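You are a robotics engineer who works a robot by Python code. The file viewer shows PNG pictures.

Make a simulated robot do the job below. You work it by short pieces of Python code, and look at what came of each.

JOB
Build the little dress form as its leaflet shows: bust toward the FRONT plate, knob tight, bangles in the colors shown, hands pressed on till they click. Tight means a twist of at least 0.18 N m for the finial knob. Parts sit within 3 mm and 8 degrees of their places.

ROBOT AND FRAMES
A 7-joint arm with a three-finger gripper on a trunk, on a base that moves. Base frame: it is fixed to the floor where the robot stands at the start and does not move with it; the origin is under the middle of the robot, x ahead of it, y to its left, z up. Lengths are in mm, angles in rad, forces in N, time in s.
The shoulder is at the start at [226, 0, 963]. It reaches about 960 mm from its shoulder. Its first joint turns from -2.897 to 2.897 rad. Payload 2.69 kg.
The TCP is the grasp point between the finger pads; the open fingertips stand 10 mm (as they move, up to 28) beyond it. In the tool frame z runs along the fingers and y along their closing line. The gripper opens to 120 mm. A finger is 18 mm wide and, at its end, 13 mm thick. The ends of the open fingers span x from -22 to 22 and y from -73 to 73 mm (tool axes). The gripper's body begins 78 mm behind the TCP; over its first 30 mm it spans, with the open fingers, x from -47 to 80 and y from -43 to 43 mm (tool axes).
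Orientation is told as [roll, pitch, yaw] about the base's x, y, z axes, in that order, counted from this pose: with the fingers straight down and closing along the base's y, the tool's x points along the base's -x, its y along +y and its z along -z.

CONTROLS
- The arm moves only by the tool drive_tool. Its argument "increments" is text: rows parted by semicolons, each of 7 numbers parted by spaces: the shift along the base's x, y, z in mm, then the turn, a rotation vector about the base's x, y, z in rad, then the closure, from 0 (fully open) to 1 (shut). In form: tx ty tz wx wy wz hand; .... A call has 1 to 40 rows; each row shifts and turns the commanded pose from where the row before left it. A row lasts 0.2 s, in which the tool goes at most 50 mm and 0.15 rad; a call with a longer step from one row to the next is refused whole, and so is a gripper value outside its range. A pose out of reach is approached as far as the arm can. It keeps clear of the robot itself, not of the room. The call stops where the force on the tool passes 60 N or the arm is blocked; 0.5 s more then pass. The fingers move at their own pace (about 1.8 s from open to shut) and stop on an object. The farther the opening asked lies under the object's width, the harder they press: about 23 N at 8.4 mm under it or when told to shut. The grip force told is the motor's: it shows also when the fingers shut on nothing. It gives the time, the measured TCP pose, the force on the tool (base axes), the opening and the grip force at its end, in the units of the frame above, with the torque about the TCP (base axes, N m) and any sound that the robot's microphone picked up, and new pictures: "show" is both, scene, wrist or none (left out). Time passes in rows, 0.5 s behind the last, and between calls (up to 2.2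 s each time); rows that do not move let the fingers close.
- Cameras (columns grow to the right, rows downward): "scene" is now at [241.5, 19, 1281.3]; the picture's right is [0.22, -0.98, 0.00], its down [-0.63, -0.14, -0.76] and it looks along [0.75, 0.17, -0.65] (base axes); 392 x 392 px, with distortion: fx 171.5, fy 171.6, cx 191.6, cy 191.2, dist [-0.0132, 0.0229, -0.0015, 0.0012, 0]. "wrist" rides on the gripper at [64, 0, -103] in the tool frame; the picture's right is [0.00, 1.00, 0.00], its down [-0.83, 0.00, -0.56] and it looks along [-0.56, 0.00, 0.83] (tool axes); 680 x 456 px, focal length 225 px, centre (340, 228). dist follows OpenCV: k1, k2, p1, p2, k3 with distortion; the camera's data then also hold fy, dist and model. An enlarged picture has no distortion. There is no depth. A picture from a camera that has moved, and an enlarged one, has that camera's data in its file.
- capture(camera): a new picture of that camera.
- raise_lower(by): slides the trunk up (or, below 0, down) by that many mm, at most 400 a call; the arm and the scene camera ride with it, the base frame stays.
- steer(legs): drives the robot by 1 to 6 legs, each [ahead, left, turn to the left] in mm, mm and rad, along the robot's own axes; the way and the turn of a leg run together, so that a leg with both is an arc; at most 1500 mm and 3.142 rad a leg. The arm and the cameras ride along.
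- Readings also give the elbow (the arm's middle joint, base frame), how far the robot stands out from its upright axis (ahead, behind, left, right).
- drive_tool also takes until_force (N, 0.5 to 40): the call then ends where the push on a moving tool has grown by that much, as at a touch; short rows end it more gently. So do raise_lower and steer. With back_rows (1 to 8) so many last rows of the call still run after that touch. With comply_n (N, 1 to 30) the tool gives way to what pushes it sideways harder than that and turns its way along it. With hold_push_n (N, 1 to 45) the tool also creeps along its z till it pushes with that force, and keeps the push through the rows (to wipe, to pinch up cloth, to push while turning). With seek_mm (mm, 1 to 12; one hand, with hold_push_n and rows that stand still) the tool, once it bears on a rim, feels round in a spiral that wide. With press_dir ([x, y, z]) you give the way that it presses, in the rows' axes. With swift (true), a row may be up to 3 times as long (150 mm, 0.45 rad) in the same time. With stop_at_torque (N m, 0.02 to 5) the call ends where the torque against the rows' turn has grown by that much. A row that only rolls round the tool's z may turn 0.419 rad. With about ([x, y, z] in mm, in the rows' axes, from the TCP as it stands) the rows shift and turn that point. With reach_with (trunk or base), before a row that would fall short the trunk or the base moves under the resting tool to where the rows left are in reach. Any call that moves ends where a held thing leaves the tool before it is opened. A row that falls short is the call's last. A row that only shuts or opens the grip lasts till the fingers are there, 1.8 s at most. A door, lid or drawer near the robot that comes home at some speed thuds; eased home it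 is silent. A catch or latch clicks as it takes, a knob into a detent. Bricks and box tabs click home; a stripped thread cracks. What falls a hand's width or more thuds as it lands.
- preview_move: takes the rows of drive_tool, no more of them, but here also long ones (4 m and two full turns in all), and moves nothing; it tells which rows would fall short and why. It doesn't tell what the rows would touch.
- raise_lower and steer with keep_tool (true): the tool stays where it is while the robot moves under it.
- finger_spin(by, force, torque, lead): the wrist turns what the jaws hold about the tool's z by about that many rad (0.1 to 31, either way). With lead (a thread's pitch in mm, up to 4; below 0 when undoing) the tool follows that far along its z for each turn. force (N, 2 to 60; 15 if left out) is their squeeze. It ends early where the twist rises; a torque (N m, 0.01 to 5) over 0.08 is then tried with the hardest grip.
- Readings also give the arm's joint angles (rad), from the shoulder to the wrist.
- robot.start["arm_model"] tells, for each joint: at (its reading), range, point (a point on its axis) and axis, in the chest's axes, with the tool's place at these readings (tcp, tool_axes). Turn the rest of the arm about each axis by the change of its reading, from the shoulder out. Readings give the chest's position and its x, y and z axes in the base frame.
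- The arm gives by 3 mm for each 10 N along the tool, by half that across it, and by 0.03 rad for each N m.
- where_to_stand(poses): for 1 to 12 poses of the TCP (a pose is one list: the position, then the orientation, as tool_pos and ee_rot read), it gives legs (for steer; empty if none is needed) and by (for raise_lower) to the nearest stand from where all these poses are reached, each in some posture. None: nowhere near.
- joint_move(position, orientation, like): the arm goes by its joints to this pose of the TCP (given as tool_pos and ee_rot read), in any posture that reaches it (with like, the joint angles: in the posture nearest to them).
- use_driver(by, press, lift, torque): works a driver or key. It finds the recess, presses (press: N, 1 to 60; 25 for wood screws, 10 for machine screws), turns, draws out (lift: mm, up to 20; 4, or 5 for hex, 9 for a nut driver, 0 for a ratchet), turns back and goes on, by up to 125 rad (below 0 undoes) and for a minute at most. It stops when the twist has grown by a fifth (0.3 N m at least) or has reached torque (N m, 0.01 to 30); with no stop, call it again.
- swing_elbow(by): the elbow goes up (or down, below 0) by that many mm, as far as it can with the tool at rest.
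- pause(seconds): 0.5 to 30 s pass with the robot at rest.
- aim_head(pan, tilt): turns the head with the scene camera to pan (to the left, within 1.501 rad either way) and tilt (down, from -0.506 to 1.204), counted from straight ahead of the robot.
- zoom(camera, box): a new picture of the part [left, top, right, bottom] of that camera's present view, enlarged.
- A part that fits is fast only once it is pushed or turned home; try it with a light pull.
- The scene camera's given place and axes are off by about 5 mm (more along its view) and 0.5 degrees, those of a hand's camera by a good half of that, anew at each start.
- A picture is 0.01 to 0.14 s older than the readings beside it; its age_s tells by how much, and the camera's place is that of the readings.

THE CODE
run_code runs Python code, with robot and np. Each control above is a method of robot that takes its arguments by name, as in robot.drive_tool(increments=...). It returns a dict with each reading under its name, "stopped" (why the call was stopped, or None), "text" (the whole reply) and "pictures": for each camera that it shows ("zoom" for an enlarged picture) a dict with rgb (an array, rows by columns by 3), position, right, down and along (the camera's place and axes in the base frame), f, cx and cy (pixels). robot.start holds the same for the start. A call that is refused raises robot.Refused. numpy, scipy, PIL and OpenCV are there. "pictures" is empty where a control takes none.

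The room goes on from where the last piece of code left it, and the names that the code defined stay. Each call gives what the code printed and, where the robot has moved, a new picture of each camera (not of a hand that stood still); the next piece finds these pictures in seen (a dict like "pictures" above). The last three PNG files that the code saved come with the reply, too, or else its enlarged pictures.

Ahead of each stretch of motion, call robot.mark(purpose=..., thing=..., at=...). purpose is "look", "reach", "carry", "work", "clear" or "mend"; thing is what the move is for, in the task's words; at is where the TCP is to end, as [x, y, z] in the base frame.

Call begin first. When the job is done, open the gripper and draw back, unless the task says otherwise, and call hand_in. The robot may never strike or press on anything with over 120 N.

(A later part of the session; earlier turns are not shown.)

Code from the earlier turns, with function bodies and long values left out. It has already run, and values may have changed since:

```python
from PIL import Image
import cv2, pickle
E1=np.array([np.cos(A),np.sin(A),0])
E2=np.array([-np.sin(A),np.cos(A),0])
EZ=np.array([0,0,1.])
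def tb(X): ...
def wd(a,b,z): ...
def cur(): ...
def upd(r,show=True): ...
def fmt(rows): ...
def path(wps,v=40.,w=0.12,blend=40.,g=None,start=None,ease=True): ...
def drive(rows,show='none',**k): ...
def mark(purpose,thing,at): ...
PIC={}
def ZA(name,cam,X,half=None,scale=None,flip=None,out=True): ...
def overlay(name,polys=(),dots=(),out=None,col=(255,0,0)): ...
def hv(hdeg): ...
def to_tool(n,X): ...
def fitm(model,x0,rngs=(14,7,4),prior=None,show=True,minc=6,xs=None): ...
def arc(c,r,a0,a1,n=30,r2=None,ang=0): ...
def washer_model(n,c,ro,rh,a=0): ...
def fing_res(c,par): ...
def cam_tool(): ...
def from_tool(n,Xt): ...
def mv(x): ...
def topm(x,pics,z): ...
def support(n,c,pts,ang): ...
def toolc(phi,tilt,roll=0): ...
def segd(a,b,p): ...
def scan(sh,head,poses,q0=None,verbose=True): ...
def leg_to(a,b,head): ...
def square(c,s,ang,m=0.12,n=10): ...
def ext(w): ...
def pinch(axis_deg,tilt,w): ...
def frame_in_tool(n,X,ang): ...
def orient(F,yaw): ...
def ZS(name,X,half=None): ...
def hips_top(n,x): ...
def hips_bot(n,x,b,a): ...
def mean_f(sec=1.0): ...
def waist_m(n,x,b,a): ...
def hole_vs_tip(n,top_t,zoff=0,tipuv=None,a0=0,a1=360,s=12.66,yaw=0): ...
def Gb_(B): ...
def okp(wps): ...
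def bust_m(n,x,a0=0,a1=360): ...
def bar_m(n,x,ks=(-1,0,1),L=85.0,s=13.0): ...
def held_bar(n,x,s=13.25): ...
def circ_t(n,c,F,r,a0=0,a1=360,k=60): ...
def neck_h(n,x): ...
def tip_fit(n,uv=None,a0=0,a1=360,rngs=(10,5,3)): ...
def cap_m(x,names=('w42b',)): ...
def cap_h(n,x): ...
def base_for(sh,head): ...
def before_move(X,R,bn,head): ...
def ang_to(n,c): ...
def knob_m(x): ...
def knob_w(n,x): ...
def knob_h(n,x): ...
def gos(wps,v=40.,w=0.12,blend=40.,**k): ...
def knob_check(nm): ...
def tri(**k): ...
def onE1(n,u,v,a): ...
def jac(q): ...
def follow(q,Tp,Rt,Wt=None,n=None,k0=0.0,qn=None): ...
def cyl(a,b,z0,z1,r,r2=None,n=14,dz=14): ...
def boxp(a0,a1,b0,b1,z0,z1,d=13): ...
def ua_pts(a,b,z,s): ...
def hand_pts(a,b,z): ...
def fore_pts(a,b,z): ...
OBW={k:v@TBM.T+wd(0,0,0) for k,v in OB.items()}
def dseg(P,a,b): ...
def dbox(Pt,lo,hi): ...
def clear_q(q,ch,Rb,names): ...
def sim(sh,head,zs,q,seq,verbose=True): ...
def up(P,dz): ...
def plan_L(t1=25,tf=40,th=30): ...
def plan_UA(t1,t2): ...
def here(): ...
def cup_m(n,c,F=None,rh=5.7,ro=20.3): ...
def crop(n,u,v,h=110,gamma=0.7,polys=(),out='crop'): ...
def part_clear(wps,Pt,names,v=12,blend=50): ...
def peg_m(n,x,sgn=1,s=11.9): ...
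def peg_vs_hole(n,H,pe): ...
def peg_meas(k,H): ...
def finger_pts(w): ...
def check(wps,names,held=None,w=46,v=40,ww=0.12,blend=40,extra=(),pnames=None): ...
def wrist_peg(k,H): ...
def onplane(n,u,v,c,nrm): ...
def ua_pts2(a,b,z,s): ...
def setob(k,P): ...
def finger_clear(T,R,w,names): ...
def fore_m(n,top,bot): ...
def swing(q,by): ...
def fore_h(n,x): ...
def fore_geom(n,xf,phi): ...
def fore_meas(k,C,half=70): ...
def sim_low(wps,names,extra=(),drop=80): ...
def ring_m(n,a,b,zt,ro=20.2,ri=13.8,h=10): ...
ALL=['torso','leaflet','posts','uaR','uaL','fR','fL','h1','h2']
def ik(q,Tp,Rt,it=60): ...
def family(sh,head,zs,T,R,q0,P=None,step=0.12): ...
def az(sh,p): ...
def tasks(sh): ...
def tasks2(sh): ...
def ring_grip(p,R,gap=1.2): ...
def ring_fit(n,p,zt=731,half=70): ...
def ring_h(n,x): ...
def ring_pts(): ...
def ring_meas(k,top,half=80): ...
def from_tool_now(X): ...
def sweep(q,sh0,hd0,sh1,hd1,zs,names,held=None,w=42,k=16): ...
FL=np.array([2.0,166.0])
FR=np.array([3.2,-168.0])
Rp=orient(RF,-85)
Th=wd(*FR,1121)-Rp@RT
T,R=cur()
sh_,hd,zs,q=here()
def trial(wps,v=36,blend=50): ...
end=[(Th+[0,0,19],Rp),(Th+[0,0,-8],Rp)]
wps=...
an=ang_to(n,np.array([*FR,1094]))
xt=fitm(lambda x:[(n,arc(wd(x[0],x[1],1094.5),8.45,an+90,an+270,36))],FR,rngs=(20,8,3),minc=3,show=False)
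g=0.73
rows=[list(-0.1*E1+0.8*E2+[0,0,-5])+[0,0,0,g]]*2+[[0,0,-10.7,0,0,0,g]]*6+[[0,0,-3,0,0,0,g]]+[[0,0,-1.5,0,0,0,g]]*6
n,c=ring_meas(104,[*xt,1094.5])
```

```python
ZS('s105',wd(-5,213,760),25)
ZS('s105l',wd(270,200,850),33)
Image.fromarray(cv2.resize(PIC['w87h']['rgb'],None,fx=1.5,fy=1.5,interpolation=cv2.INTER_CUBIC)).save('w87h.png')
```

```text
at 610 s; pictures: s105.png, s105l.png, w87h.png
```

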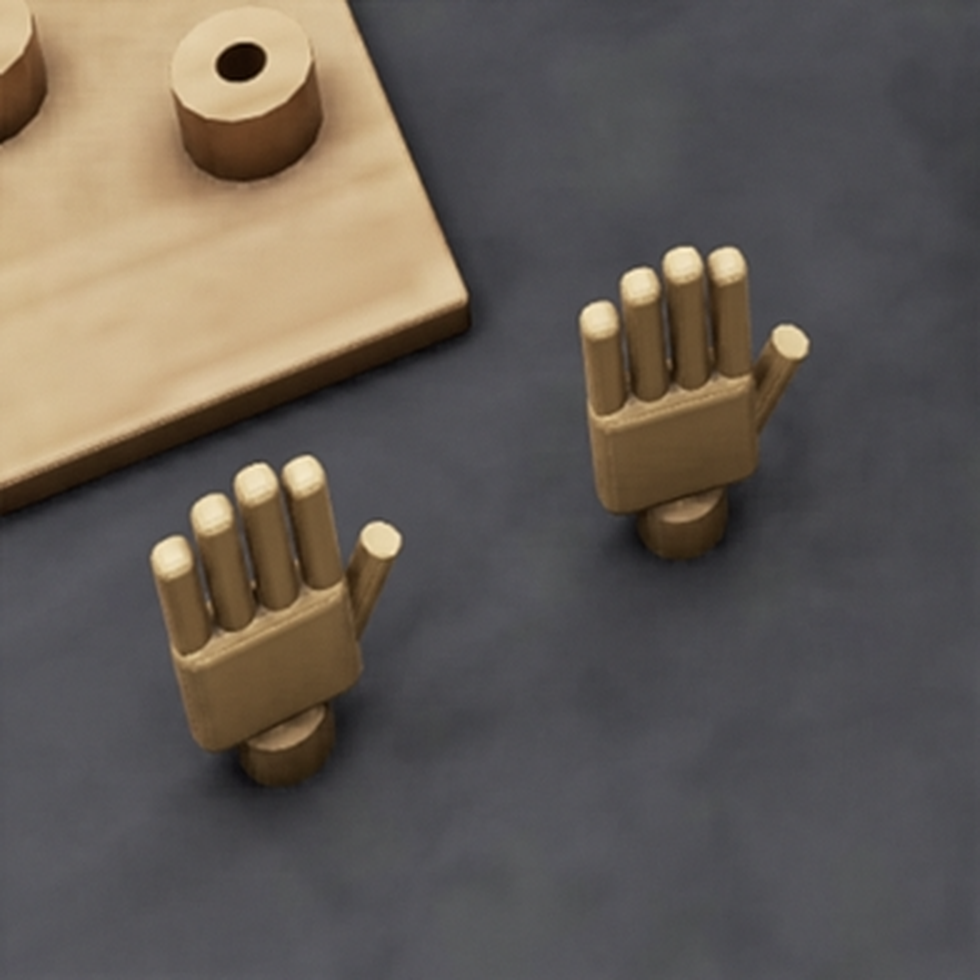

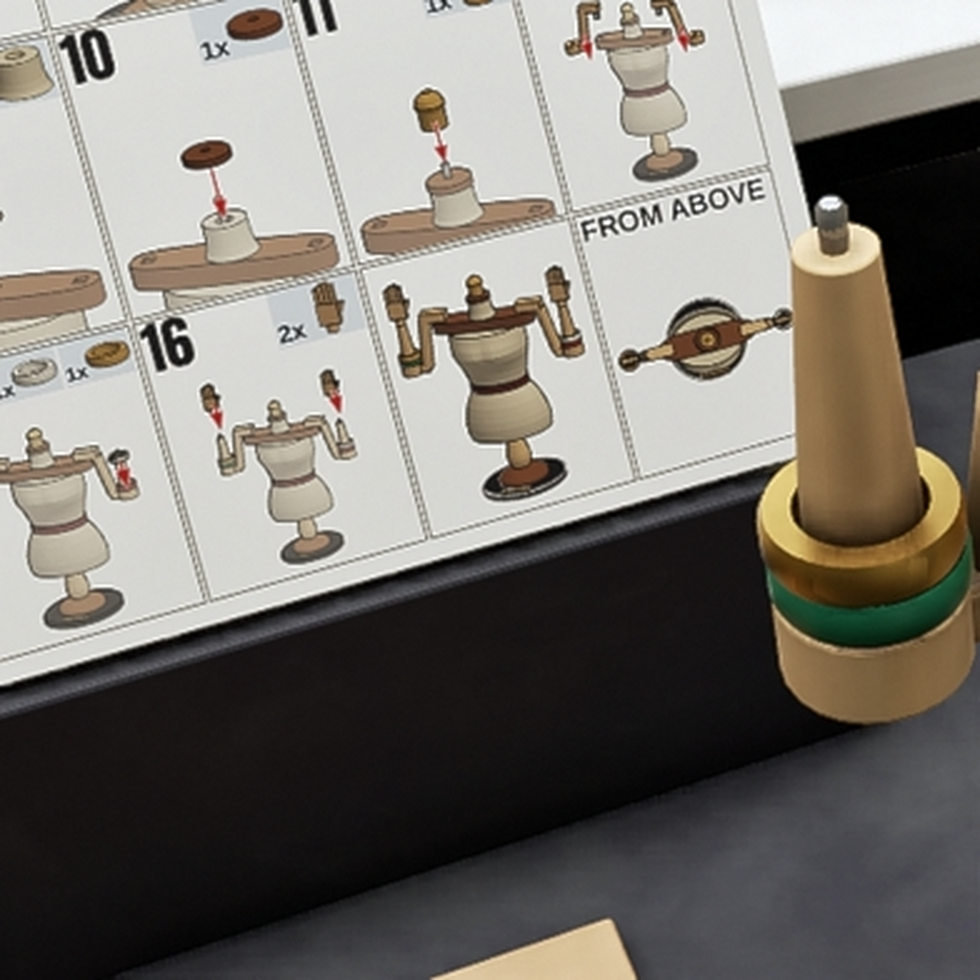

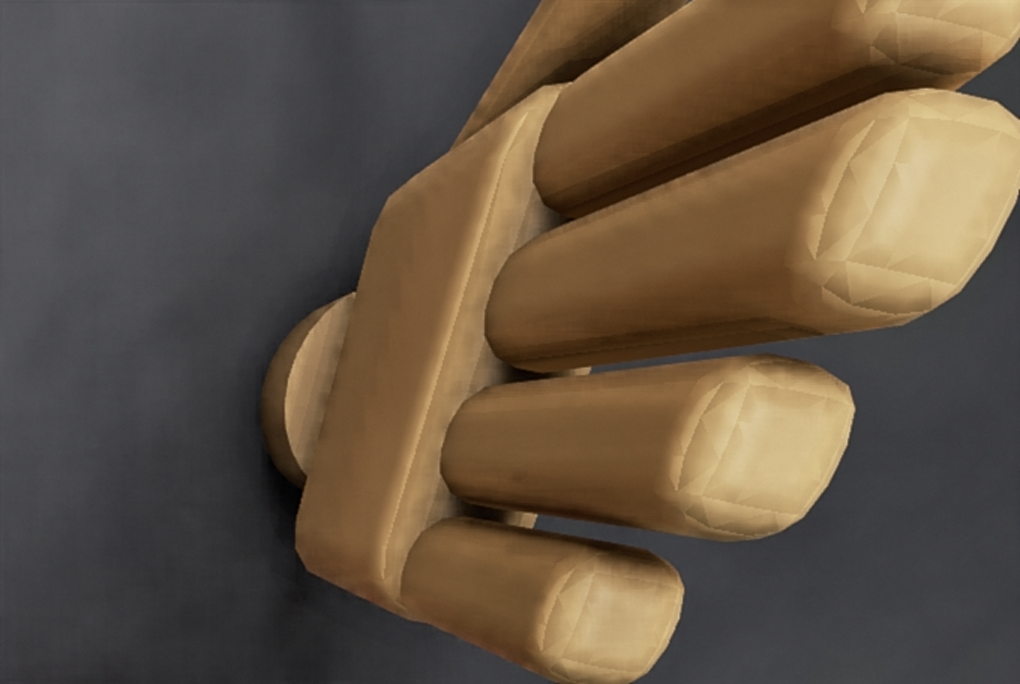

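```python
H1=dict(little=dict(s105=(172,553),w71h=(517,628),w86h=(592,566),s96a=(178,440)),ring=dict(s105=(212,510),w71h=(560,599),w86h=(674,426),s96a=(205,423)),
 middle=dict(s105=(256,480),w71h=(592,562),w86h=(750,245),s96a=(240,415)),index=dict(s105=(302,472),w71h=(595,516),w86h=(780,72),s96a=(279,424)),thumb=dict(s105=(381,540),w71h=(512,441),s96a=(368,496)))
H2=dict(little=dict(s105=(599,317),w71h=(682,187),s96a=(551,405)),ring=dict(s105=(640,283),w71h=(745,136),s96a=(578,393)),middle=dict(s105=(682,262),w71h=(794,84),s96a=(608,390)),index=dict(s105=(727,262),w71h=(804,37),s96a=(643,406)),thumb=dict(s105=(790,342),w71h=(693,18),s96a=(719,485)))
for H in (H1,H2):
    for k,v in H.items(): print(k,tri(**v))
    print()
# wrist stubs
for n,c0 in (('s105',(-9.5,261)),('s105',(-0.5,173)),('w71h',(-9.5,261)),('w71h',(-0.5,173)),('w86h',(-9.5,261)),('s96a',(-9.5,261)),('s96a',(-0.5,173))):
    an=ang_to(n,np.array([*c0,725]))
    print(n,end=' ')
    fitm(lambda x:[(n,arc(wd(x[0],x[1],720.4),x[2],an-65,an+65,24)),(n,arc(wd(x[0],x[1],720.4+x[3]),x[2],an-35,an+35,14))],[*c0,10.5,13],rngs=(14,7,3),minc=2,show=False,prior=lambda x:[(x[2]-10.5)/0.5,(x[3]-13)/2])
```

```text
little (array([-12.3, 273.6, 796. ]), [0.3, 0.8, 0.7, 0.3])
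ring (array([-11.9, 265. , 802.9]), [0.2, 0.7, 0.6, 0.3])
middle (array([-11.4, 256.1, 805.7]), [0.1, 0.7, 0.6, 0.8])
index (array([-10.9, 247.7, 801.7]), [0.1, 0.5, 0.6, 0.5])
thumb (array([-10.4, 235.9, 770.7]), [0.2, 0.4, 0.3])

little (array([ -0. , 186.1, 795.8]), [0.5, 0.5, 0.3])
ring (array([ -1. , 177.4, 802.5]), [0.3, 0.8, 0.6])
middle (array([ -2.1, 168.8, 805.5]), [0.2, 0.9, 0.9])
index (array([ -3.3, 160.2, 801.5]), [0.3, 0.6, 0.4])
thumb (array([ -5.1, 148.6, 770.6]), [0.3, 1.0, 0.7])

s105 fit [-12.07 260.46   8.9   13.71] sd [0.34 0.09 0.25 0.21] med res 0.35 n 40
s105 fit [ -1.37 172.68   9.23  13.08] sd [0.34 0.15 0.26 0.2 ] med res 0.25 n 39
w71h fit [-13.05 261.23   9.55  13.11] sd [0.37 0.11 0.3  0.19] med res 0.07 n 40
w71h fit [ -4.87 174.    11.28  13.53] sd [0.38 0.21 0.32 0.3 ] med res 0.58 n 37
w86h fit [-10.68 261.17  11.23  23.02] sd [0.22 0.11 0.18 0.76] med res 0.94 n 21
s96a fit [-10.48 259.13  10.42  15.18] sd [0.37 0.34 0.36 0.4 ] med res 0.95 n 34
s96a fit [  3.21 171.53  14.04  15.3 ] sd [0.53 0.34 0.47 0.39] med res 0.77 n 28
at 610 s; pictures: none, as the robot has not moved
```

```python
HC={'h1':(np.array([-11.6,260.6]),-87.1),'h2':(np.array([-1.6,173.1]),-97.7)}
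def hand_pts2(c,ang,z):
    u=hv(ang); nn=hv(ang+90); o=wd(c[0],c[1],z); P=[]
    for a in np.linspace(-18.5,18.5,5):
        for b in (-6.3,6.3):
            for h in (13,24,36,47): P.append(o+u*a+nn*b+EZ*h)
    for a,h in ((-13,75.5),(-4.3,82.3),(4.3,85.2),(13,81.2)):
        for hh in (60,h):
            for b in (-4.5,4.5): P.append(o+u*a+nn*b+EZ*hh)
    P+= [o+u*29+EZ*50,o+u*24+EZ*38]+[o+9*hv(t)+EZ*h for t in range(0,360,45) for h in (0,13)]
    return np.array([tb(p) for p in P])
for k in HC: setob(k,hand_pts2(*HC[k],720.4))
setob('hL',hand_pts2(FL,-90,1095)); setob('hR',hand_pts2(FR,-90,1095))
setob('rings',np.vstack([cyl(*FL,1008,1030,21.5,n=12),cyl(*FR,1008,1030,21.5,n=12)]))
FORM=['torso','leaflet','posts','uaR','uaL','fR','fL','rings']
def hand_grip(c,ang,z,tl): R=toolc(ang,tl); return wd(c[0],c[1],z+36.5)-12*R[:,2],R
P2=np.vstack([OBW[k] for k in FORM]); P3=np.vstack([P2,OBW['hL']])
for sh,hd_ in (((-345,430),-24),((-340,460),-28),((-320,470),-32),((-360,480),-28),((-330,500),-35)):
    print(sh,hd_)
    tk=[('h1_%d'%t,hand_grip(*HC['h1'],720.4,t),P2) for t in (15,22)]+[('hL_%d'%t,hand_grip(FL,-90,1095+22,t),P2) for t in (15,22)]+[('h2_%d'%t,hand_grip(*HC['h2'],720.4,t),P3) for t in (30,38)]+[('hR_%d'%t,hand_grip(FR,-90,1095+22,t),P3) for t in (30,38)]
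    for nm,(T_,R_),P in tk:
        f=family(sh,hd_,1037,T_,R_,np.array([1.1,2.1,-1.2,1.7,-1.2,1.7,1.5]),P)
        print('   %-7s'%nm,(' '.join('%d:%d'%(o[0],o[1]) for o in f[::-1][:12:2])+'   q4 %.2f q6 %.2f q7 %.2f'%tuple(f[-1][2][[3,5,6]])) if f else '-')
```

```text
(-345, 430) -24
   h1_15   1209:49 1166:44 1118:42 1066:42 1013:43 961:47   q4 2.33 q6 1.12 q7 2.47
   h1_22   1219:65 1178:57 1132:52 1081:51 1028:52 976:57   q4 2.35 q6 1.17 q7 2.61
   hL_15   -
   hL_22   -
   h2_30   1208:16 1170:12 1127:10 1079:10 1030:13 981:16   q4 2.20 q6 1.27 q7 2.61
   h2_38   1207:29 1172:22 1131:20 1086:20 1039:23   q4 2.20 q6 1.35 q7 2.73
   hR_30   1234:100 1215:95 1196:88 1176:81 1158:73 1142:64   q4 0.93 q6 1.64 q7 1.01
   hR_38   1229:89 1205:84 1180:77 1157:69 1134:61 1114:52   q4 1.13 q6 1.60 q7 1.13
(-340, 460) -28
   h1_15   1224:58 1184:53 1137:51 1088:51 1035:51 982:53   q4 2.31 q6 1.04 q7 2.39
   h1_22   1215:73 1174:66 1127:63 1076:63 1024:65 972:69   q4 2.34 q6 1.16 q7 2.53
   hL_15   1247:198   q4 1.63 q6 1.99 q7 1.75
   hL_22   -
   h2_30   1220:25 1186:21 1144:19 1099:18 1051:19 1002:22   q4 2.18 q6 1.19 q7 2.55
   h2_38   1204:37 1169:32 1128:30 1082:30 1035:33 987:38   q4 2.19 q6 1.34 q7 2.67
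   hR_30   1233:98 1218:93 1203:88 1188:82 1173:76 1159:69   q4 0.77 q6 1.59 q7 0.90
   hR_38   1233:89 1212:85 1190:79 1169:72 1148:65 1129:57   q4 1.01 q6 1.53 q7 1.05
(-320, 470) -32
   h1_15   1206:57 1162:54 1113:53 1061:53 1008:54 955:57   q4 2.36 q6 1.11 q7 2.37
   h1_22   1217:74 1175:68 1128:65 1077:66 1023:67 971:72   q4 2.39 q6 1.16 q7 2.52
   hL_15   1243:198   q4 1.67 q6 1.99 q7 1.72
   hL_22   1249:199   q4 1.74 q6 1.98 q7 1.75
   h2_30   1206:24 1168:21 1124:19 1076:20 1026:23 977:25   q4 2.22 q6 1.24 q7 2.53
   h2_38   1207:37 1171:33 1129:31 1083:32 1035:35 987:40   q4 2.24 q6 1.33 q7 2.67
   hR_30   1234:98 1218:93 1203:87 1187:81 1171:74 1157:67   q4 0.79 q6 1.58 q7 0.88
   hR_38   1233:89 1212:84 1189:78 1167:71 1146:64 1127:56   q4 1.03 q6 1.51 q7 1.03
(-360, 480) -28
   h1_15   1216:62 1177:59 1131:57 1082:56 1031:56 979:58   q4 2.23 q6 1.05 q7 2.31
   h1_22   1208:79 1167:74 1121:72 1071:72 1020:73 968:77   q4 2.26 q6 1.16 q7 2.45
   hL_15   1245:200   q4 1.54 q6 1.98 q7 1.69
   hL_22   1249:201   q4 1.62 q6 1.97 q7 1.72
   h2_30   1212:30 1178:27 1137:24 1093:23 1046:25 998:27   q4 2.09 q6 1.18 q7 2.48
   h2_38   1212:48 1180:42 1142:39 1099:38 1054:40 1007:43   q4 2.10 q6 1.27 q7 2.61
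   hR_30   1222:91 1217:89 1211:87 1204:85 1198:82 1192:80   q4 0.43 q6 1.54 q7 0.74
   hR_38   1230:88 1214:84 1198:80 1181:75 1164:70 1148:64   q4 0.82 q6 1.48 q7 0.97
(-330, 500) -35
   h1_15   1219:65 1178:62 1132:61 1082:60 1030:60 977:62   q4 2.29 q6 1.04 q7 2.27
   h1_22   1211:82 1169:78 1122:77 1071:76 1018:78 966:82   q4 2.33 q6 1.15 q7 2.42
   hL_15   1236:198   q4 1.58 q6 2.00 q7 1.64
   hL_22   1241:199   q4 1.67 q6 1.98 q7 1.68
   h2_30   1216:32 1181:30 1139:27 1094:27 1046:29 997:31   q4 2.14 q6 1.17 q7 2.46
   h2_38   1216:50 1183:45 1144:43 1100:42 1054:45 1006:48   q4 2.17 q6 1.25 q7 2.60
   hR_30   1221:90 1216:88 1210:86 1204:84 1198:81 1192:79   q4 0.42 q6 1.53 q7 0.69
   hR_38   1229:88 1213:84 1196:80 1179:74 1163:69 1147:63   q4 0.82 q6 1.46 q7 0.92
at 610 s; pictures: none, as the robot has not moved
```

```python
ALL=FORM+['h1','h2']
sh_,hd,zs,q=here(); T,R=cur()
shE,hdE=(-345,490),-30
Tg1,Rg1=hand_grip(*HC['h1'],720.4,10); print(tb(Tg1))
for trav in ((-140,-70,1100),(-150,20,1070),(-140,130,1030)):
    wps=[(T+[0,0,102],None,0.5),(T+[0,0,104]-E1*72,toolc(-80,8),0.55),(wd(-135,-90,1112),toolc(-68,15),0.6)]+([(wd(*trav),toolc(-65,12),0.66)] if trav[1]>-50 else [])
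    trial(wps)
    qq,_=sim(sh_,hd,zs,q,[('',[(w_[0],w_[1] if w_[1] is not None else R) for w_ in wps],ALL)],verbose=False)
    sweep(qq,sh_,hd,shE,hdE,zs,ALL,w=50)
    sim(shE,hdE,zs,qq,[('pre',[(wd(-110,270,980),toolc(-80,10)),(Tg1-Rg1[:,2]*105,Rg1)],ALL),('grip',[(Tg1,Rg1)],FORM+['h2'])])
print(leg_to(*base_for(shE,hdE),hdE))
```

```text
[-11.705 262.681 768.718]
10 every row is in reach 
   fingers min 2             err    0 arm   96 fore/torso    hand   38 body/uaR      [ 1.65  2.   -1.11  1.74 -1.29  1.8   1.1 ] elbow [-491.    1. 1203.]
  sweep: arm 154 hand 100 fingers 56; base e1 -617..-540; ends TCP [-175.   40. 1112.] phi -81
  pre       err    0 arm   75 fore/fL       hand   33 cam/rings     [ 1.1   2.01 -1.59  2.24 -1.38  1.38  2.12] elbow [-327.  163. 1193.]
  grip      err    0 arm   45 fore/rings    hand   36 cam/uaL       [ 1.04  1.88 -1.85  2.22 -1.64  1.26  2.18] elbow [-307.  144. 1140.]
14 every row is in reach 
   fingers min 2             err    0 arm   96 fore/torso    hand   38 body/uaR      [ 1.71  1.97 -1.02  2.07 -1.15  1.76  1.35] elbow [-512.    5. 1196.]
  sweep: arm 145 hand 88 fingers 48; base e1 -617..-540; ends TCP [-165.  150. 1070.] phi -78
  pre       err    0 arm   75 fore/fL       hand   33 cam/rings     [ 1.1   2.03 -1.6   2.24 -1.37  1.36  2.12] elbow [-327.  166. 1199.]
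  grip      err    0 arm   45 fore/rings    hand   36 cam/uaL       [ 1.03  1.9  -1.86  2.22 -1.63  1.24  2.18] elbow [-306.  146. 1145.]
17 every row is in reach 
   fingers min 2             err    0 arm   96 fore/torso    hand   38 body/uaR      [ 1.61  2.04 -1.    2.31 -1.06  1.65  1.68] elbow [-478.    6. 1218.]
  sweep: arm 152 hand 80 fingers 80; base e1 -617..-540; ends TCP [-131.  255. 1030.] phi -78
  pre       err    0 arm   75 fore/fL       hand   33 cam/rings     [ 1.1   2.04 -1.6   2.24 -1.36  1.35  2.12] elbow [-327.  167. 1202.]
  grip      err    0 arm   45 fore/rings    hand   36 cam/uaL       [ 1.03  1.91 -1.87  2.22 -1.62  1.23  2.18] elbow [-305.  148. 1149.]
([-20.139109644119422, 233.4627084262498, -0.22526646259971644], array([  6.215, 233.752]))
at 610 s; pictures: scene, wrist
```

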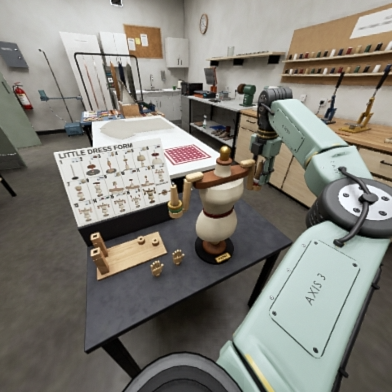

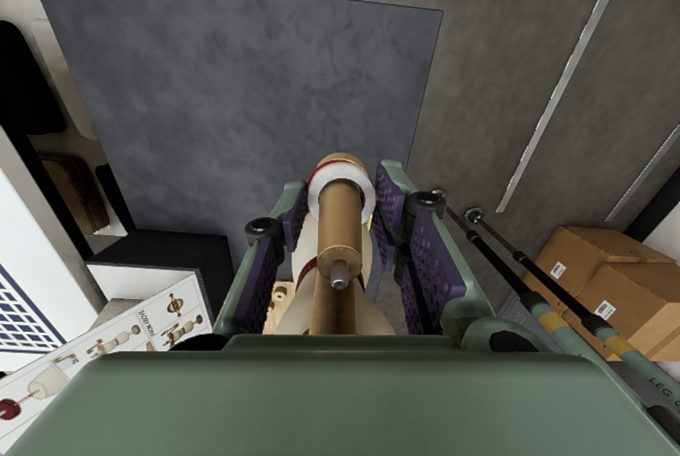

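```python
wps=[(T+[0,0,104],None,0.5),(T+[0,0,105]-E1*74,toolc(-80,8),0.52),(wd(-135,-90,1112),toolc(-68,15),0.6),(wd(-140,140,1030),toolc(-66,11),0.66)]
print(part_clear(wps,finger_pts(58),ALL,blend=30).round(0).astype(int).tolist()); trial(wps,blend=30)
mark('clear','white bangle',wps[1][0])
r=drive([[0,0,0,0,0,0,0.5]]); assert r['opening']>55
r=gos(wps,v=36,blend=30)
sh_,hd,zs,q=here(); sweep(q,sh_,hd,shE,hdE,zs,ALL,w=42)
ZS('s106',wd(*FR,1050),33)
```

```text
[8, 11, 18, 18, 18, 18, 17, 22, 25, 24, 23, 22, 23, 24, 27, 30, 33, 37, 43, 44, 47, 50, 54, 53, 52, 47, 44, 41, 37, 34, 31, 31, 29, 32, 32, 35, 39, 43, 49, 55, 61, 69, 74, 79, 82, 80, 80]
17 every row is in reach 
   fingers min 2             err    0 arm   96 fore/torso    hand   39 body/uaR      [ 1.6   2.05 -1.    2.31 -1.03  1.64  1.72] elbow [-474.    8. 1224.]
t 610.8 tb [   3.9 -165.2 1052.7] rot [0.0, 0.068, 2.093] F [0.1, 1.0, -0.8] M [0.01, 0.01, 0.02] open 60.4 gf 0.0 stop None
   q [1.117, 1.939, -1.431, 1.031, -1.379, 1.845, 1.154] elbow [-311.  -13. 1173.] trunk [-616.0, -3.0] {'mean force': [0.08, 0.24, -0.09], "joints allow a turn about the tool's z of": [1.92, -4.014]}
t 614.8 tb [-142.4  140.3 1029.9] rot [0.005, 0.188, 2.431] F [-0.7, -0.2, 0.4] M [-0.01, -0.02, -0.01] open 40.2 gf 0.0 stop None
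   q [1.541, 1.955, -0.97, 2.311, -1.068, 1.749, 1.763] elbow [-460.  -12. 1190.] trunk [-616.0, -3.0] {"joints allow a turn about the tool's z of": [0.0, -4.887]}
  sweep: arm 154 hand 82 fingers 86; base e1 -617..-540; ends TCP [-132.  263. 1032.] phi -79
at 615 s; pictures: scene, wrist, s106.png
```

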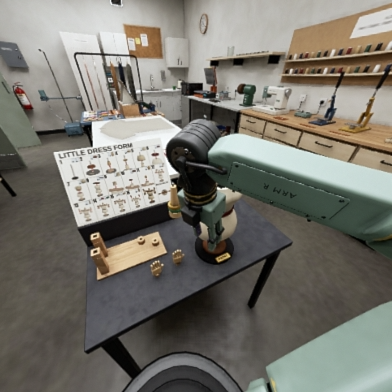

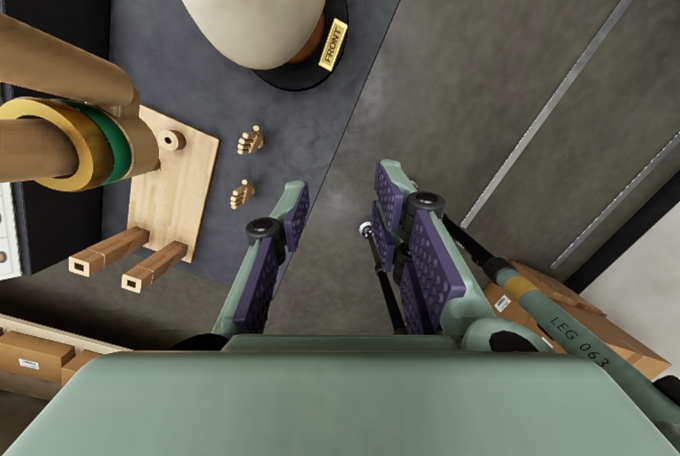

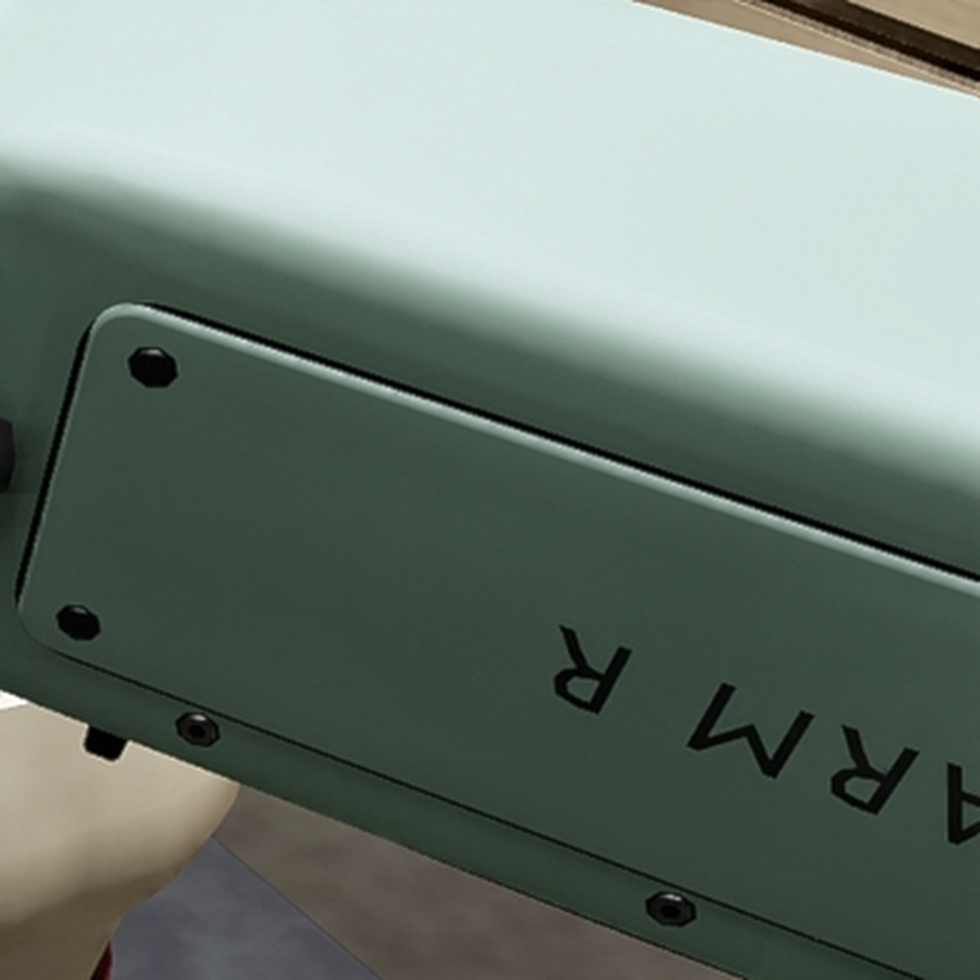

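```python
leg,_=leg_to(*base_for(shE,hdE),hdE); print(leg)
mark('reach','first hand',Tg1)
r=upd(robot.steer(legs=[leg])); print(here()[:3])
sh_,hd,zs,q=here(); T,R=cur()
Tpre=Tg1-Rg1[:,2]*80
wps=[(wd(-50,298,925),toolc(-85,10),0.68),(Tpre+[0,0,15],Rg1,0.68),(Tpre,Rg1,0.68)]
check(wps,ALL,w=38,v=34,blend=40,extra=[(Tg1,Rg1)])
qq,_=sim(sh_,hd,zs,q,[('w%d'%i,[(w_[0],w_[1] if w_[1] is not None else R)],ALL) for i,w_ in enumerate(wps)]+[('grip',[(Tg1,Rg1)],FORM+['h2'])])
sim_low(wps,ALL,extra=[(Tg1,Rg1)],drop=60)
ZS('s107',wd(-5,213,760),25)
```

```text
[-20.139109644119422, 233.4627084262498, -0.22526646259971644]
t 617.9 tb [-131.5  264.2 1030.7] rot [0.005, 0.188, 2.207] F [0.1, 0.7, 0.7] M [0.02, 0.02, 0.02] open 40.2 gf 0.0 stop None
   q [1.504, 1.906, -0.96, 2.311, -1.089, 1.799, 1.791] elbow [-467.  180. 1176.] trunk [-615.0, -2.0] {}
((np.float64(-344.115878313815), np.float64(490.38327959932747)), np.float64(-29.58366236104659), np.float64(1036.2))
  path      err    0 arm   45 fore/rings    hand   33 cam/uaL       [ 1.08  1.76 -1.77  2.23 -1.69  1.39  2.16] elbow [-319.  135. 1097.]
  fingers [113, 111, 110, 108, 107, 106, 105, 105, 107, 108, 109, 106, 97, 88, 78, 68, 58, 49, 40, 31, 25, 23]
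  every row is in reach
  w0        err    0 arm  115 fore/fL       hand   54 cam/rings     [ 1.22  1.93 -1.33  2.33 -1.3   1.58  2.11] elbow [-365.  156. 1172.]
  w1        err    0 arm   67 fore/fL       hand   33 cam/uaL       [ 1.11  1.87 -1.54  2.24 -1.46  1.5   2.13] elbow [-329.  145. 1144.]
  w2        err    0 arm   67 fore/fL       hand   35 cam/uaL       [ 1.11  1.86 -1.58  2.25 -1.5   1.48  2.15] elbow [-326.  143. 1137.]
  grip      err    0 arm   45 fore/rings    hand   38 cam/uaL       [ 1.08  1.76 -1.77  2.23 -1.69  1.39  2.16] elbow [-319.  135. 1097.]
  elbow 60 lower: [(108, 'fore/fL'), (64, 'fore/fL'), (64, 'fore/fL'), (44, 'fore/rings')]
at 618 s; pictures: scene, wrist, s107.png
```

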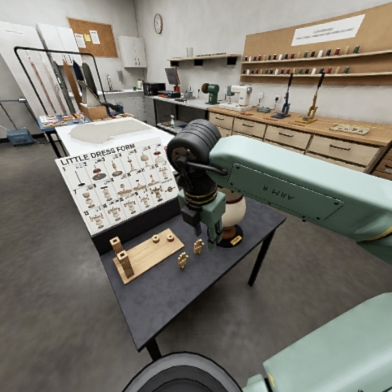

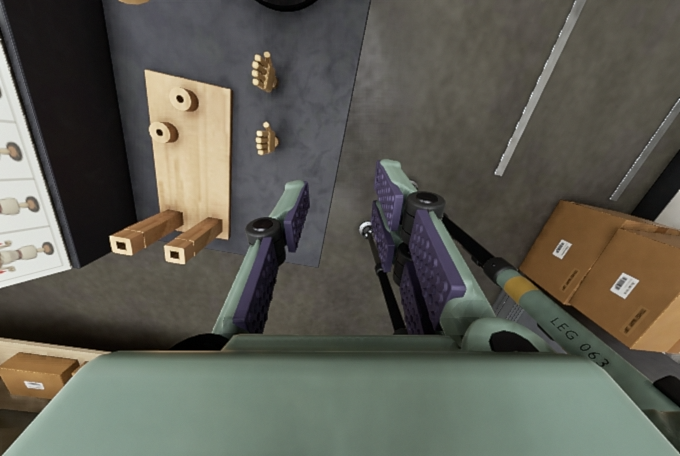

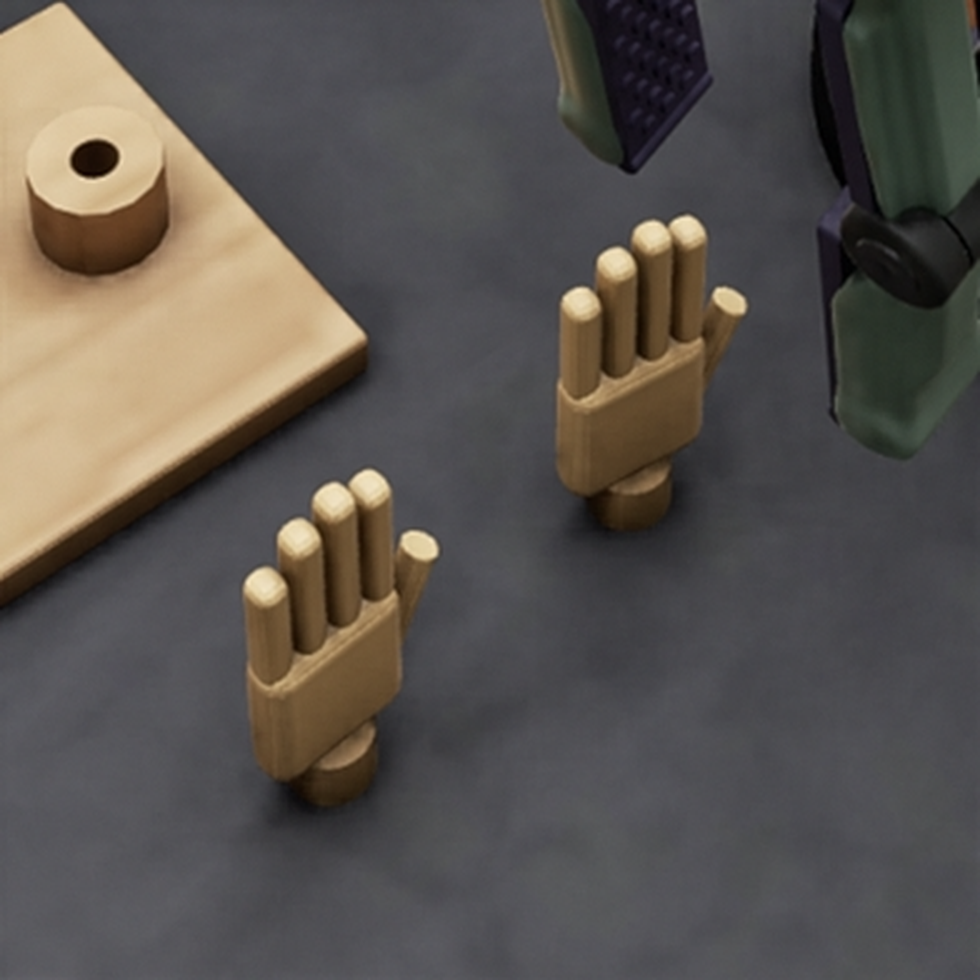

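```python
r=gos(wps,v=34,blend=40)
FING=[(-13.0,75.5),(-4.33,82.3),(4.33,85.2),(13.0,81.2)]
def sq(o,u,nn,a,b,r,k=8):
    P=[]
    for i,(sa,sb) in enumerate(((1,1),(-1,1),(-1,-1),(1,-1))):
        for t in np.radians(np.linspace(90*i,90*i+90,k)): P.append(o+u*(sa*(a-r)+r*np.cos(t))+nn*(sb*(b-r)+r*np.sin(t)))
    return np.array(P+[P[0]])
def hand_wire(o,F):
    u,nn,z=F.T; W=[sq(o+u*a+z*(h-3),u,nn,4.0,4.3,2.5) for a,h in FING]
    W+=[sq(o+z*h,u,nn,18.5,6.3,2.5) for h in (15,45)]
    W+=[np.array([o+z*h+9.2*(u*np.cos(t)+nn*np.sin(t)) for t in np.linspace(0,2*np.pi,40)]) for h in (0,13.3)]
    return W
def HF(ang): return np.stack([hv(ang),hv(ang+90),EZ],1)
n='w108'; ZA(n,'wrist',wd(*HC['h1'][0],775),70,flip=False,out=False); overlay(n,hand_wire(wd(*HC['h1'][0],720.4),HF(HC['h1'][1])))
ZS('s108',wd(*HC['h1'][0],765),20); overlay('s108',hand_wire(wd(*HC['h1'][0],720.4),HF(HC['h1'][1])))
overlay('w86h',hand_wire(wd(*HC['h1'][0],720.4),HF(HC['h1'][1])))
```

```text
t 620.3 tb [-10.1 279.2 849.9] rot [0.0, 0.179, 2.059] F [-0.3, -0.4, 0.5] M [-0.02, 0.0, 0.01] open 38.4 gf 0.0 stop None
   q [1.093, 1.862, -1.583, 2.244, -1.499, 1.478, 2.149] elbow [-324.  148. 1144.] trunk [-615.0, -2.0] {"joints allow a turn about the tool's z of": [0.873, -5.061]}
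at 620 s; pictures: scene, wrist, w108.png, s108.png, w86h.png
```

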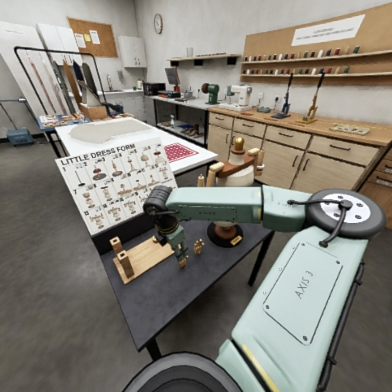

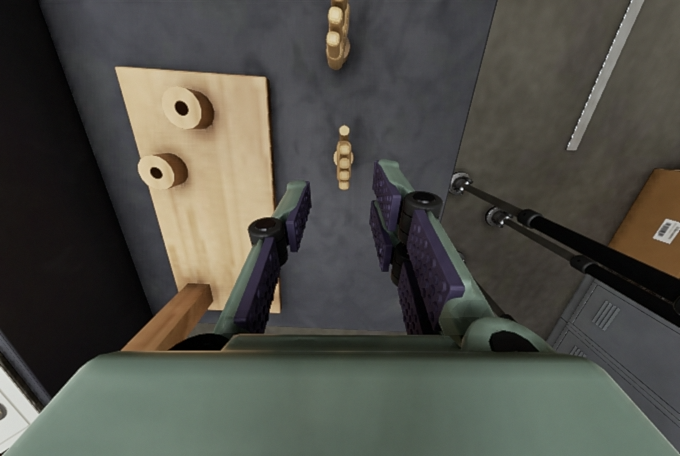

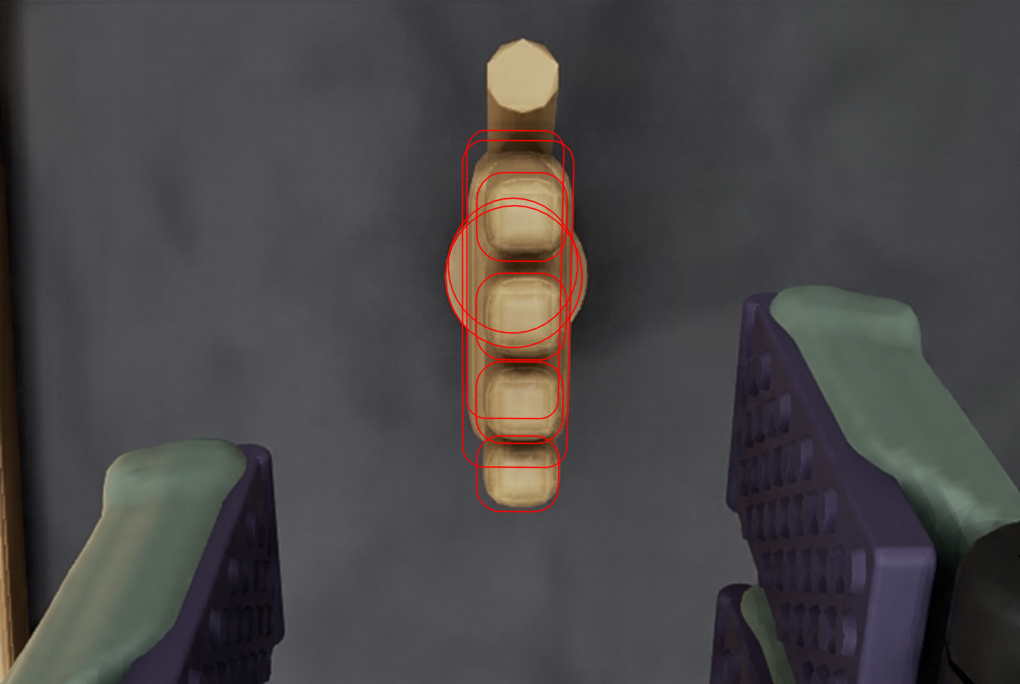

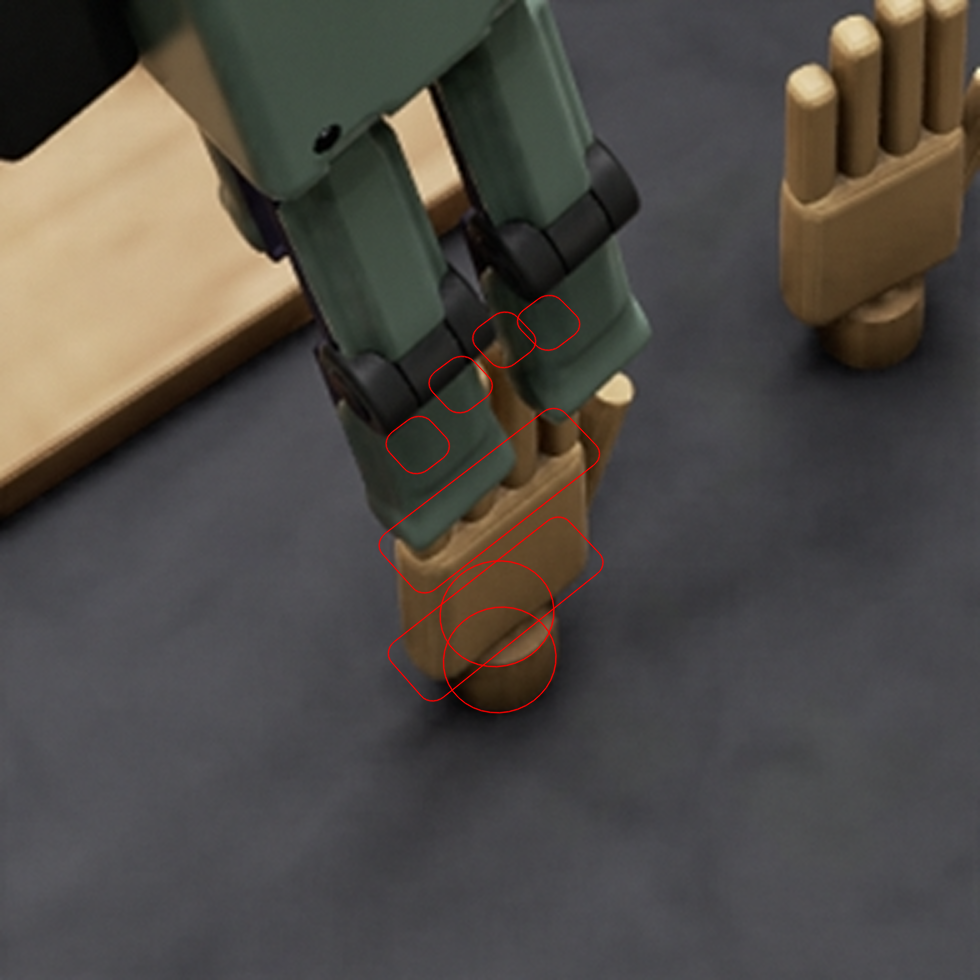

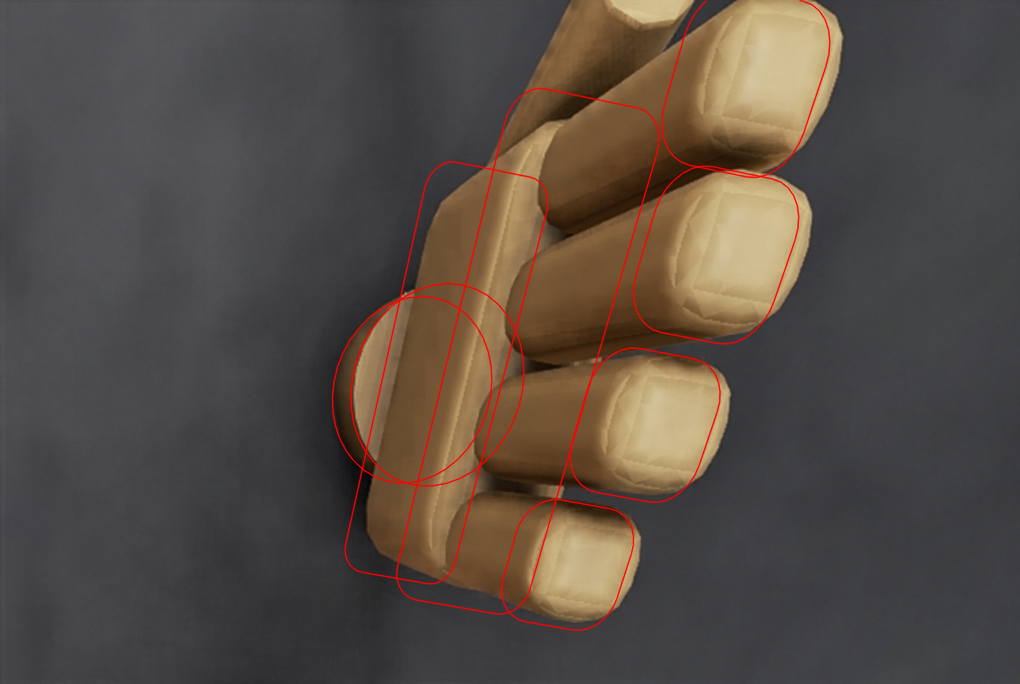

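```python
def hand_m(n,o,F,p=(9.35,5.75,4.0,3.75,24.7,4.2),stub=True):
    u,nn,z=F.T; rs,ht,fw,fu,tu,tr=p; M=[]
    ring=lambda c,e1_,e2_,r,a0,a1,k:np.array([c+r*(e1_*np.cos(t)+e2_*np.sin(t)) for t in np.radians(np.linspace(a0,a1,k))])
    if stub: M+=[(n,ring(o+z*13.3,u,nn,rs,a0,a0+70,14)) for a0 in (55,235)]
    M+=[(n,np.array([o+z*44+nn*s*ht+u*a for a in np.linspace(-10,10,12)])) for s in (1,-1)] if not stub else []
    S=sq(o+u*-13+z*(75.5-3.2),u,nn,fu,fw,3.0); M+=[(n,S[8:24])]
    tz=np.cos(0.38)*z+np.sin(0.38)*u; tu_=np.cos(0.38)*u-np.sin(0.38)*z
    M+=[(n,ring(o+u*tu+z*50.3,tu_,nn,tr,-110,110,20))]
    return M
c,ang=HC['h1']
x=fitm(lambda x:hand_m(n,wd(x[0],x[1],720.4),HF(x[2]),tuple(x[3:])),[*c,ang,9.35,5.75,4.0,3.75,24.7,4.2],rngs=(10,5,3),minc=3,prior=lambda x:[(x[4]-5.75)/0.1,(x[6]-3.75)/0.1,(x[7]-24.7)/0.1])
HP=tuple(x[3:]); HC['h1']=(x[:2].copy(),x[2])
```

```text
fit [-11.96 260.38 -86.93   9.54   5.75   3.93   3.69  24.82   3.93] sd [0.02 0.07 0.09 0.03 0.1  0.05 0.09 0.1  0.05] med res 0.29 n 67
at 620 s; pictures: w108.png
```

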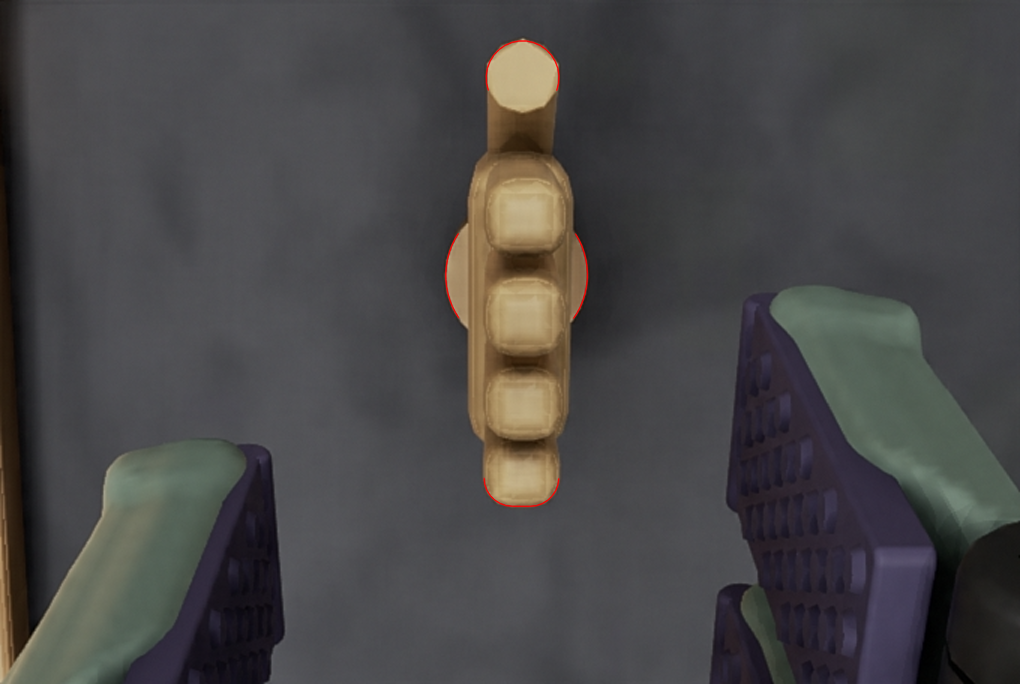

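```python
Tg1,Rg1=hand_grip(*HC['h1'],720.4,10); T,R=cur()
# aim by the wrist picture: where the palm's middle is in the tool frame now
pc=to_tool(n,wd(*HC['h1'][0],720.4+36.5)); Tg=T+R@pc-Rg1@np.array([0,0.4,12]); print(tb(Tg),tb(Tg1))
r=gos([(Tg-Rg1[:,2]*45,Rg1,0.7),(Tg,Rg1,0.74)],v=20,until_force=3)
def hand_fit(n,c,ang,half=100,stub=True):
    ZA(n,'wrist',wd(*c,775),half,flip=False,out=False)
    x=fitm(lambda x:hand_m(n,wd(x[0],x[1],x[3]),HF(x[2]),HP,stub),[*c,ang,720.4],rngs=(25,12,5,3),minc=3,prior=lambda x:[(x[3]-720.4)/0.7])
    o,F=frame_in_tool(n,wd(x[0],x[1],x[3]),x[2]); print('palm middle in tool',(o+F[:,2]*36.5).round(2),'normal',F[:,1].round(3)); return x,o,F
x,o,F=hand_fit('w109',*HC['h1'])
```

```text
[-11.398 264.086 767.516] [-12.068 262.459 768.718]
t 624.0 tb [-13.8 262.  767.3] rot [-0.003, 0.172, 2.062] F [-0.3, -0.6, -0.6] M [-0.02, 0.01, -0.02] open 32.4 gf 0.1 stop None
   q [1.08, 1.759, -1.784, 2.225, -1.698, 1.377, 2.155] elbow [-321.  134. 1100.] trunk [-615.0, -2.0] {"joints allow a turn about the tool's z of": [0.873, -5.061]}
fit [-11.9  261.04 -87.04 720.9 ] sd [0.04 0.05 0.12 0.15] med res 0.7 n 62
palm middle in tool [-0.94 -0.52 10.09] normal [ 0.006 -1.     0.004]
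at 624 s; pictures: scene, wrist, w109.png
```

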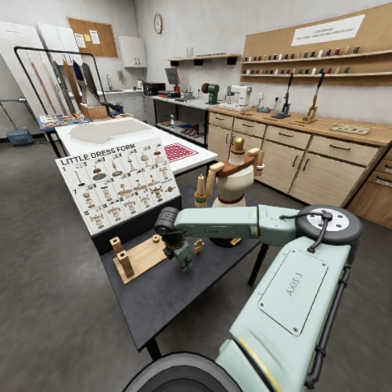

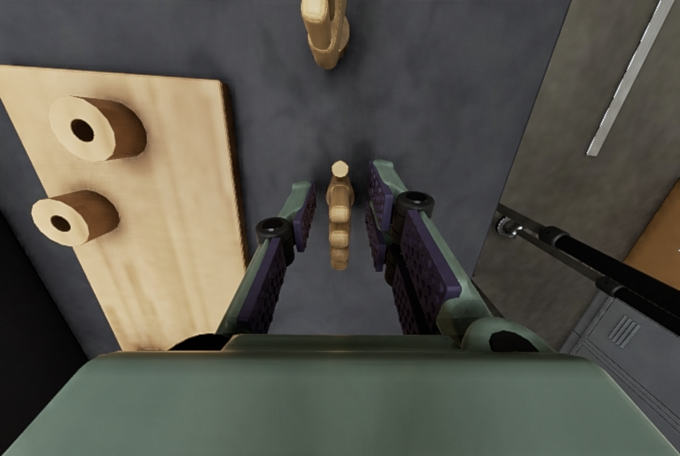

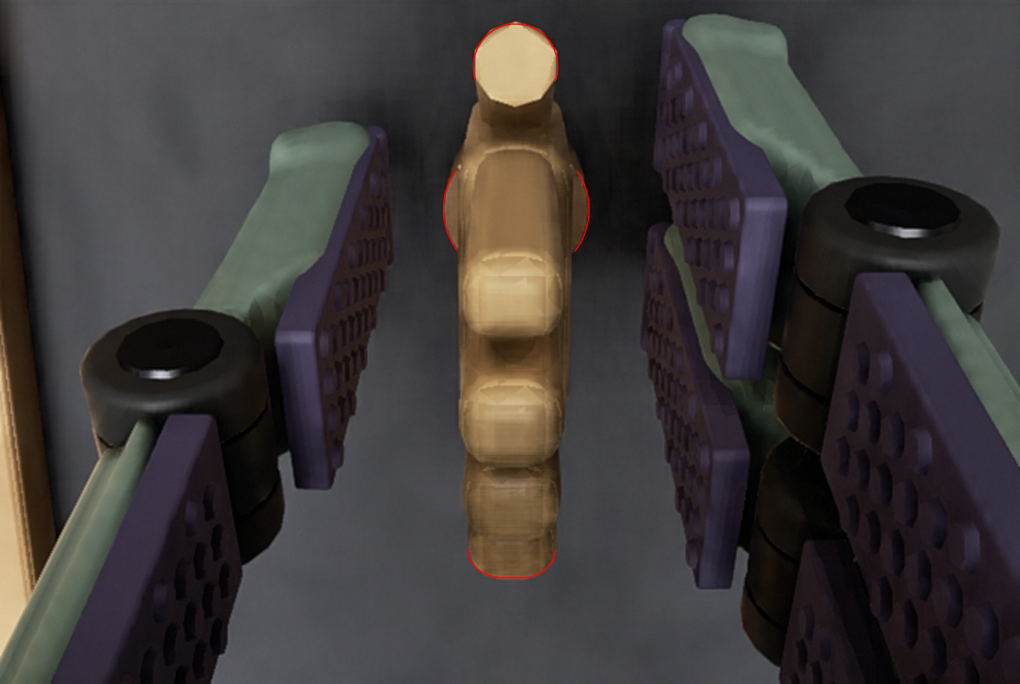

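```python
o_pre,F_pre,x_pre=o.copy(),F.copy(),x.copy()
r=drive([[0,0,0,0,0,0,1.0]])
x,o,F=hand_fit('w110',x_pre[:2],x_pre[2],stub=False); print(o_pre,o)
ZS('s110',wd(*HC['h1'][0],750),20); overlay('s110',hand_wire(wd(x[0],x[1],720.4),HF(x[2]))[-2:])
```

```text
t 625.0 tb [-13.8 261.9 767.3] rot [-0.003, 0.172, 2.062] F [-0.2, -0.1, 0.3] M [0.01, -0.03, 0.03] open 12.1 gf 23.0 stop None
   q [1.082, 1.759, -1.784, 2.225, -1.698, 1.377, 2.155] elbow [-321.  134. 1100.] trunk [-615.0, -2.0] {'mean force': [0.04, -0.13, -0.1], "joints allow a turn about the tool's z of": [0.873, -5.061]}
fit [-12.75 261.18 -86.71 721.57] sd [0.04 0.05 0.11 0.11] med res 0.88 n 52
palm middle in tool [-1.1   0.29  9.28] normal [ 0.    -1.     0.003]
[-7.162 -0.428 46.053] [-7.32   0.381 45.244]
at 625 s; pictures: scene, wrist, w110.png, s110.png
```

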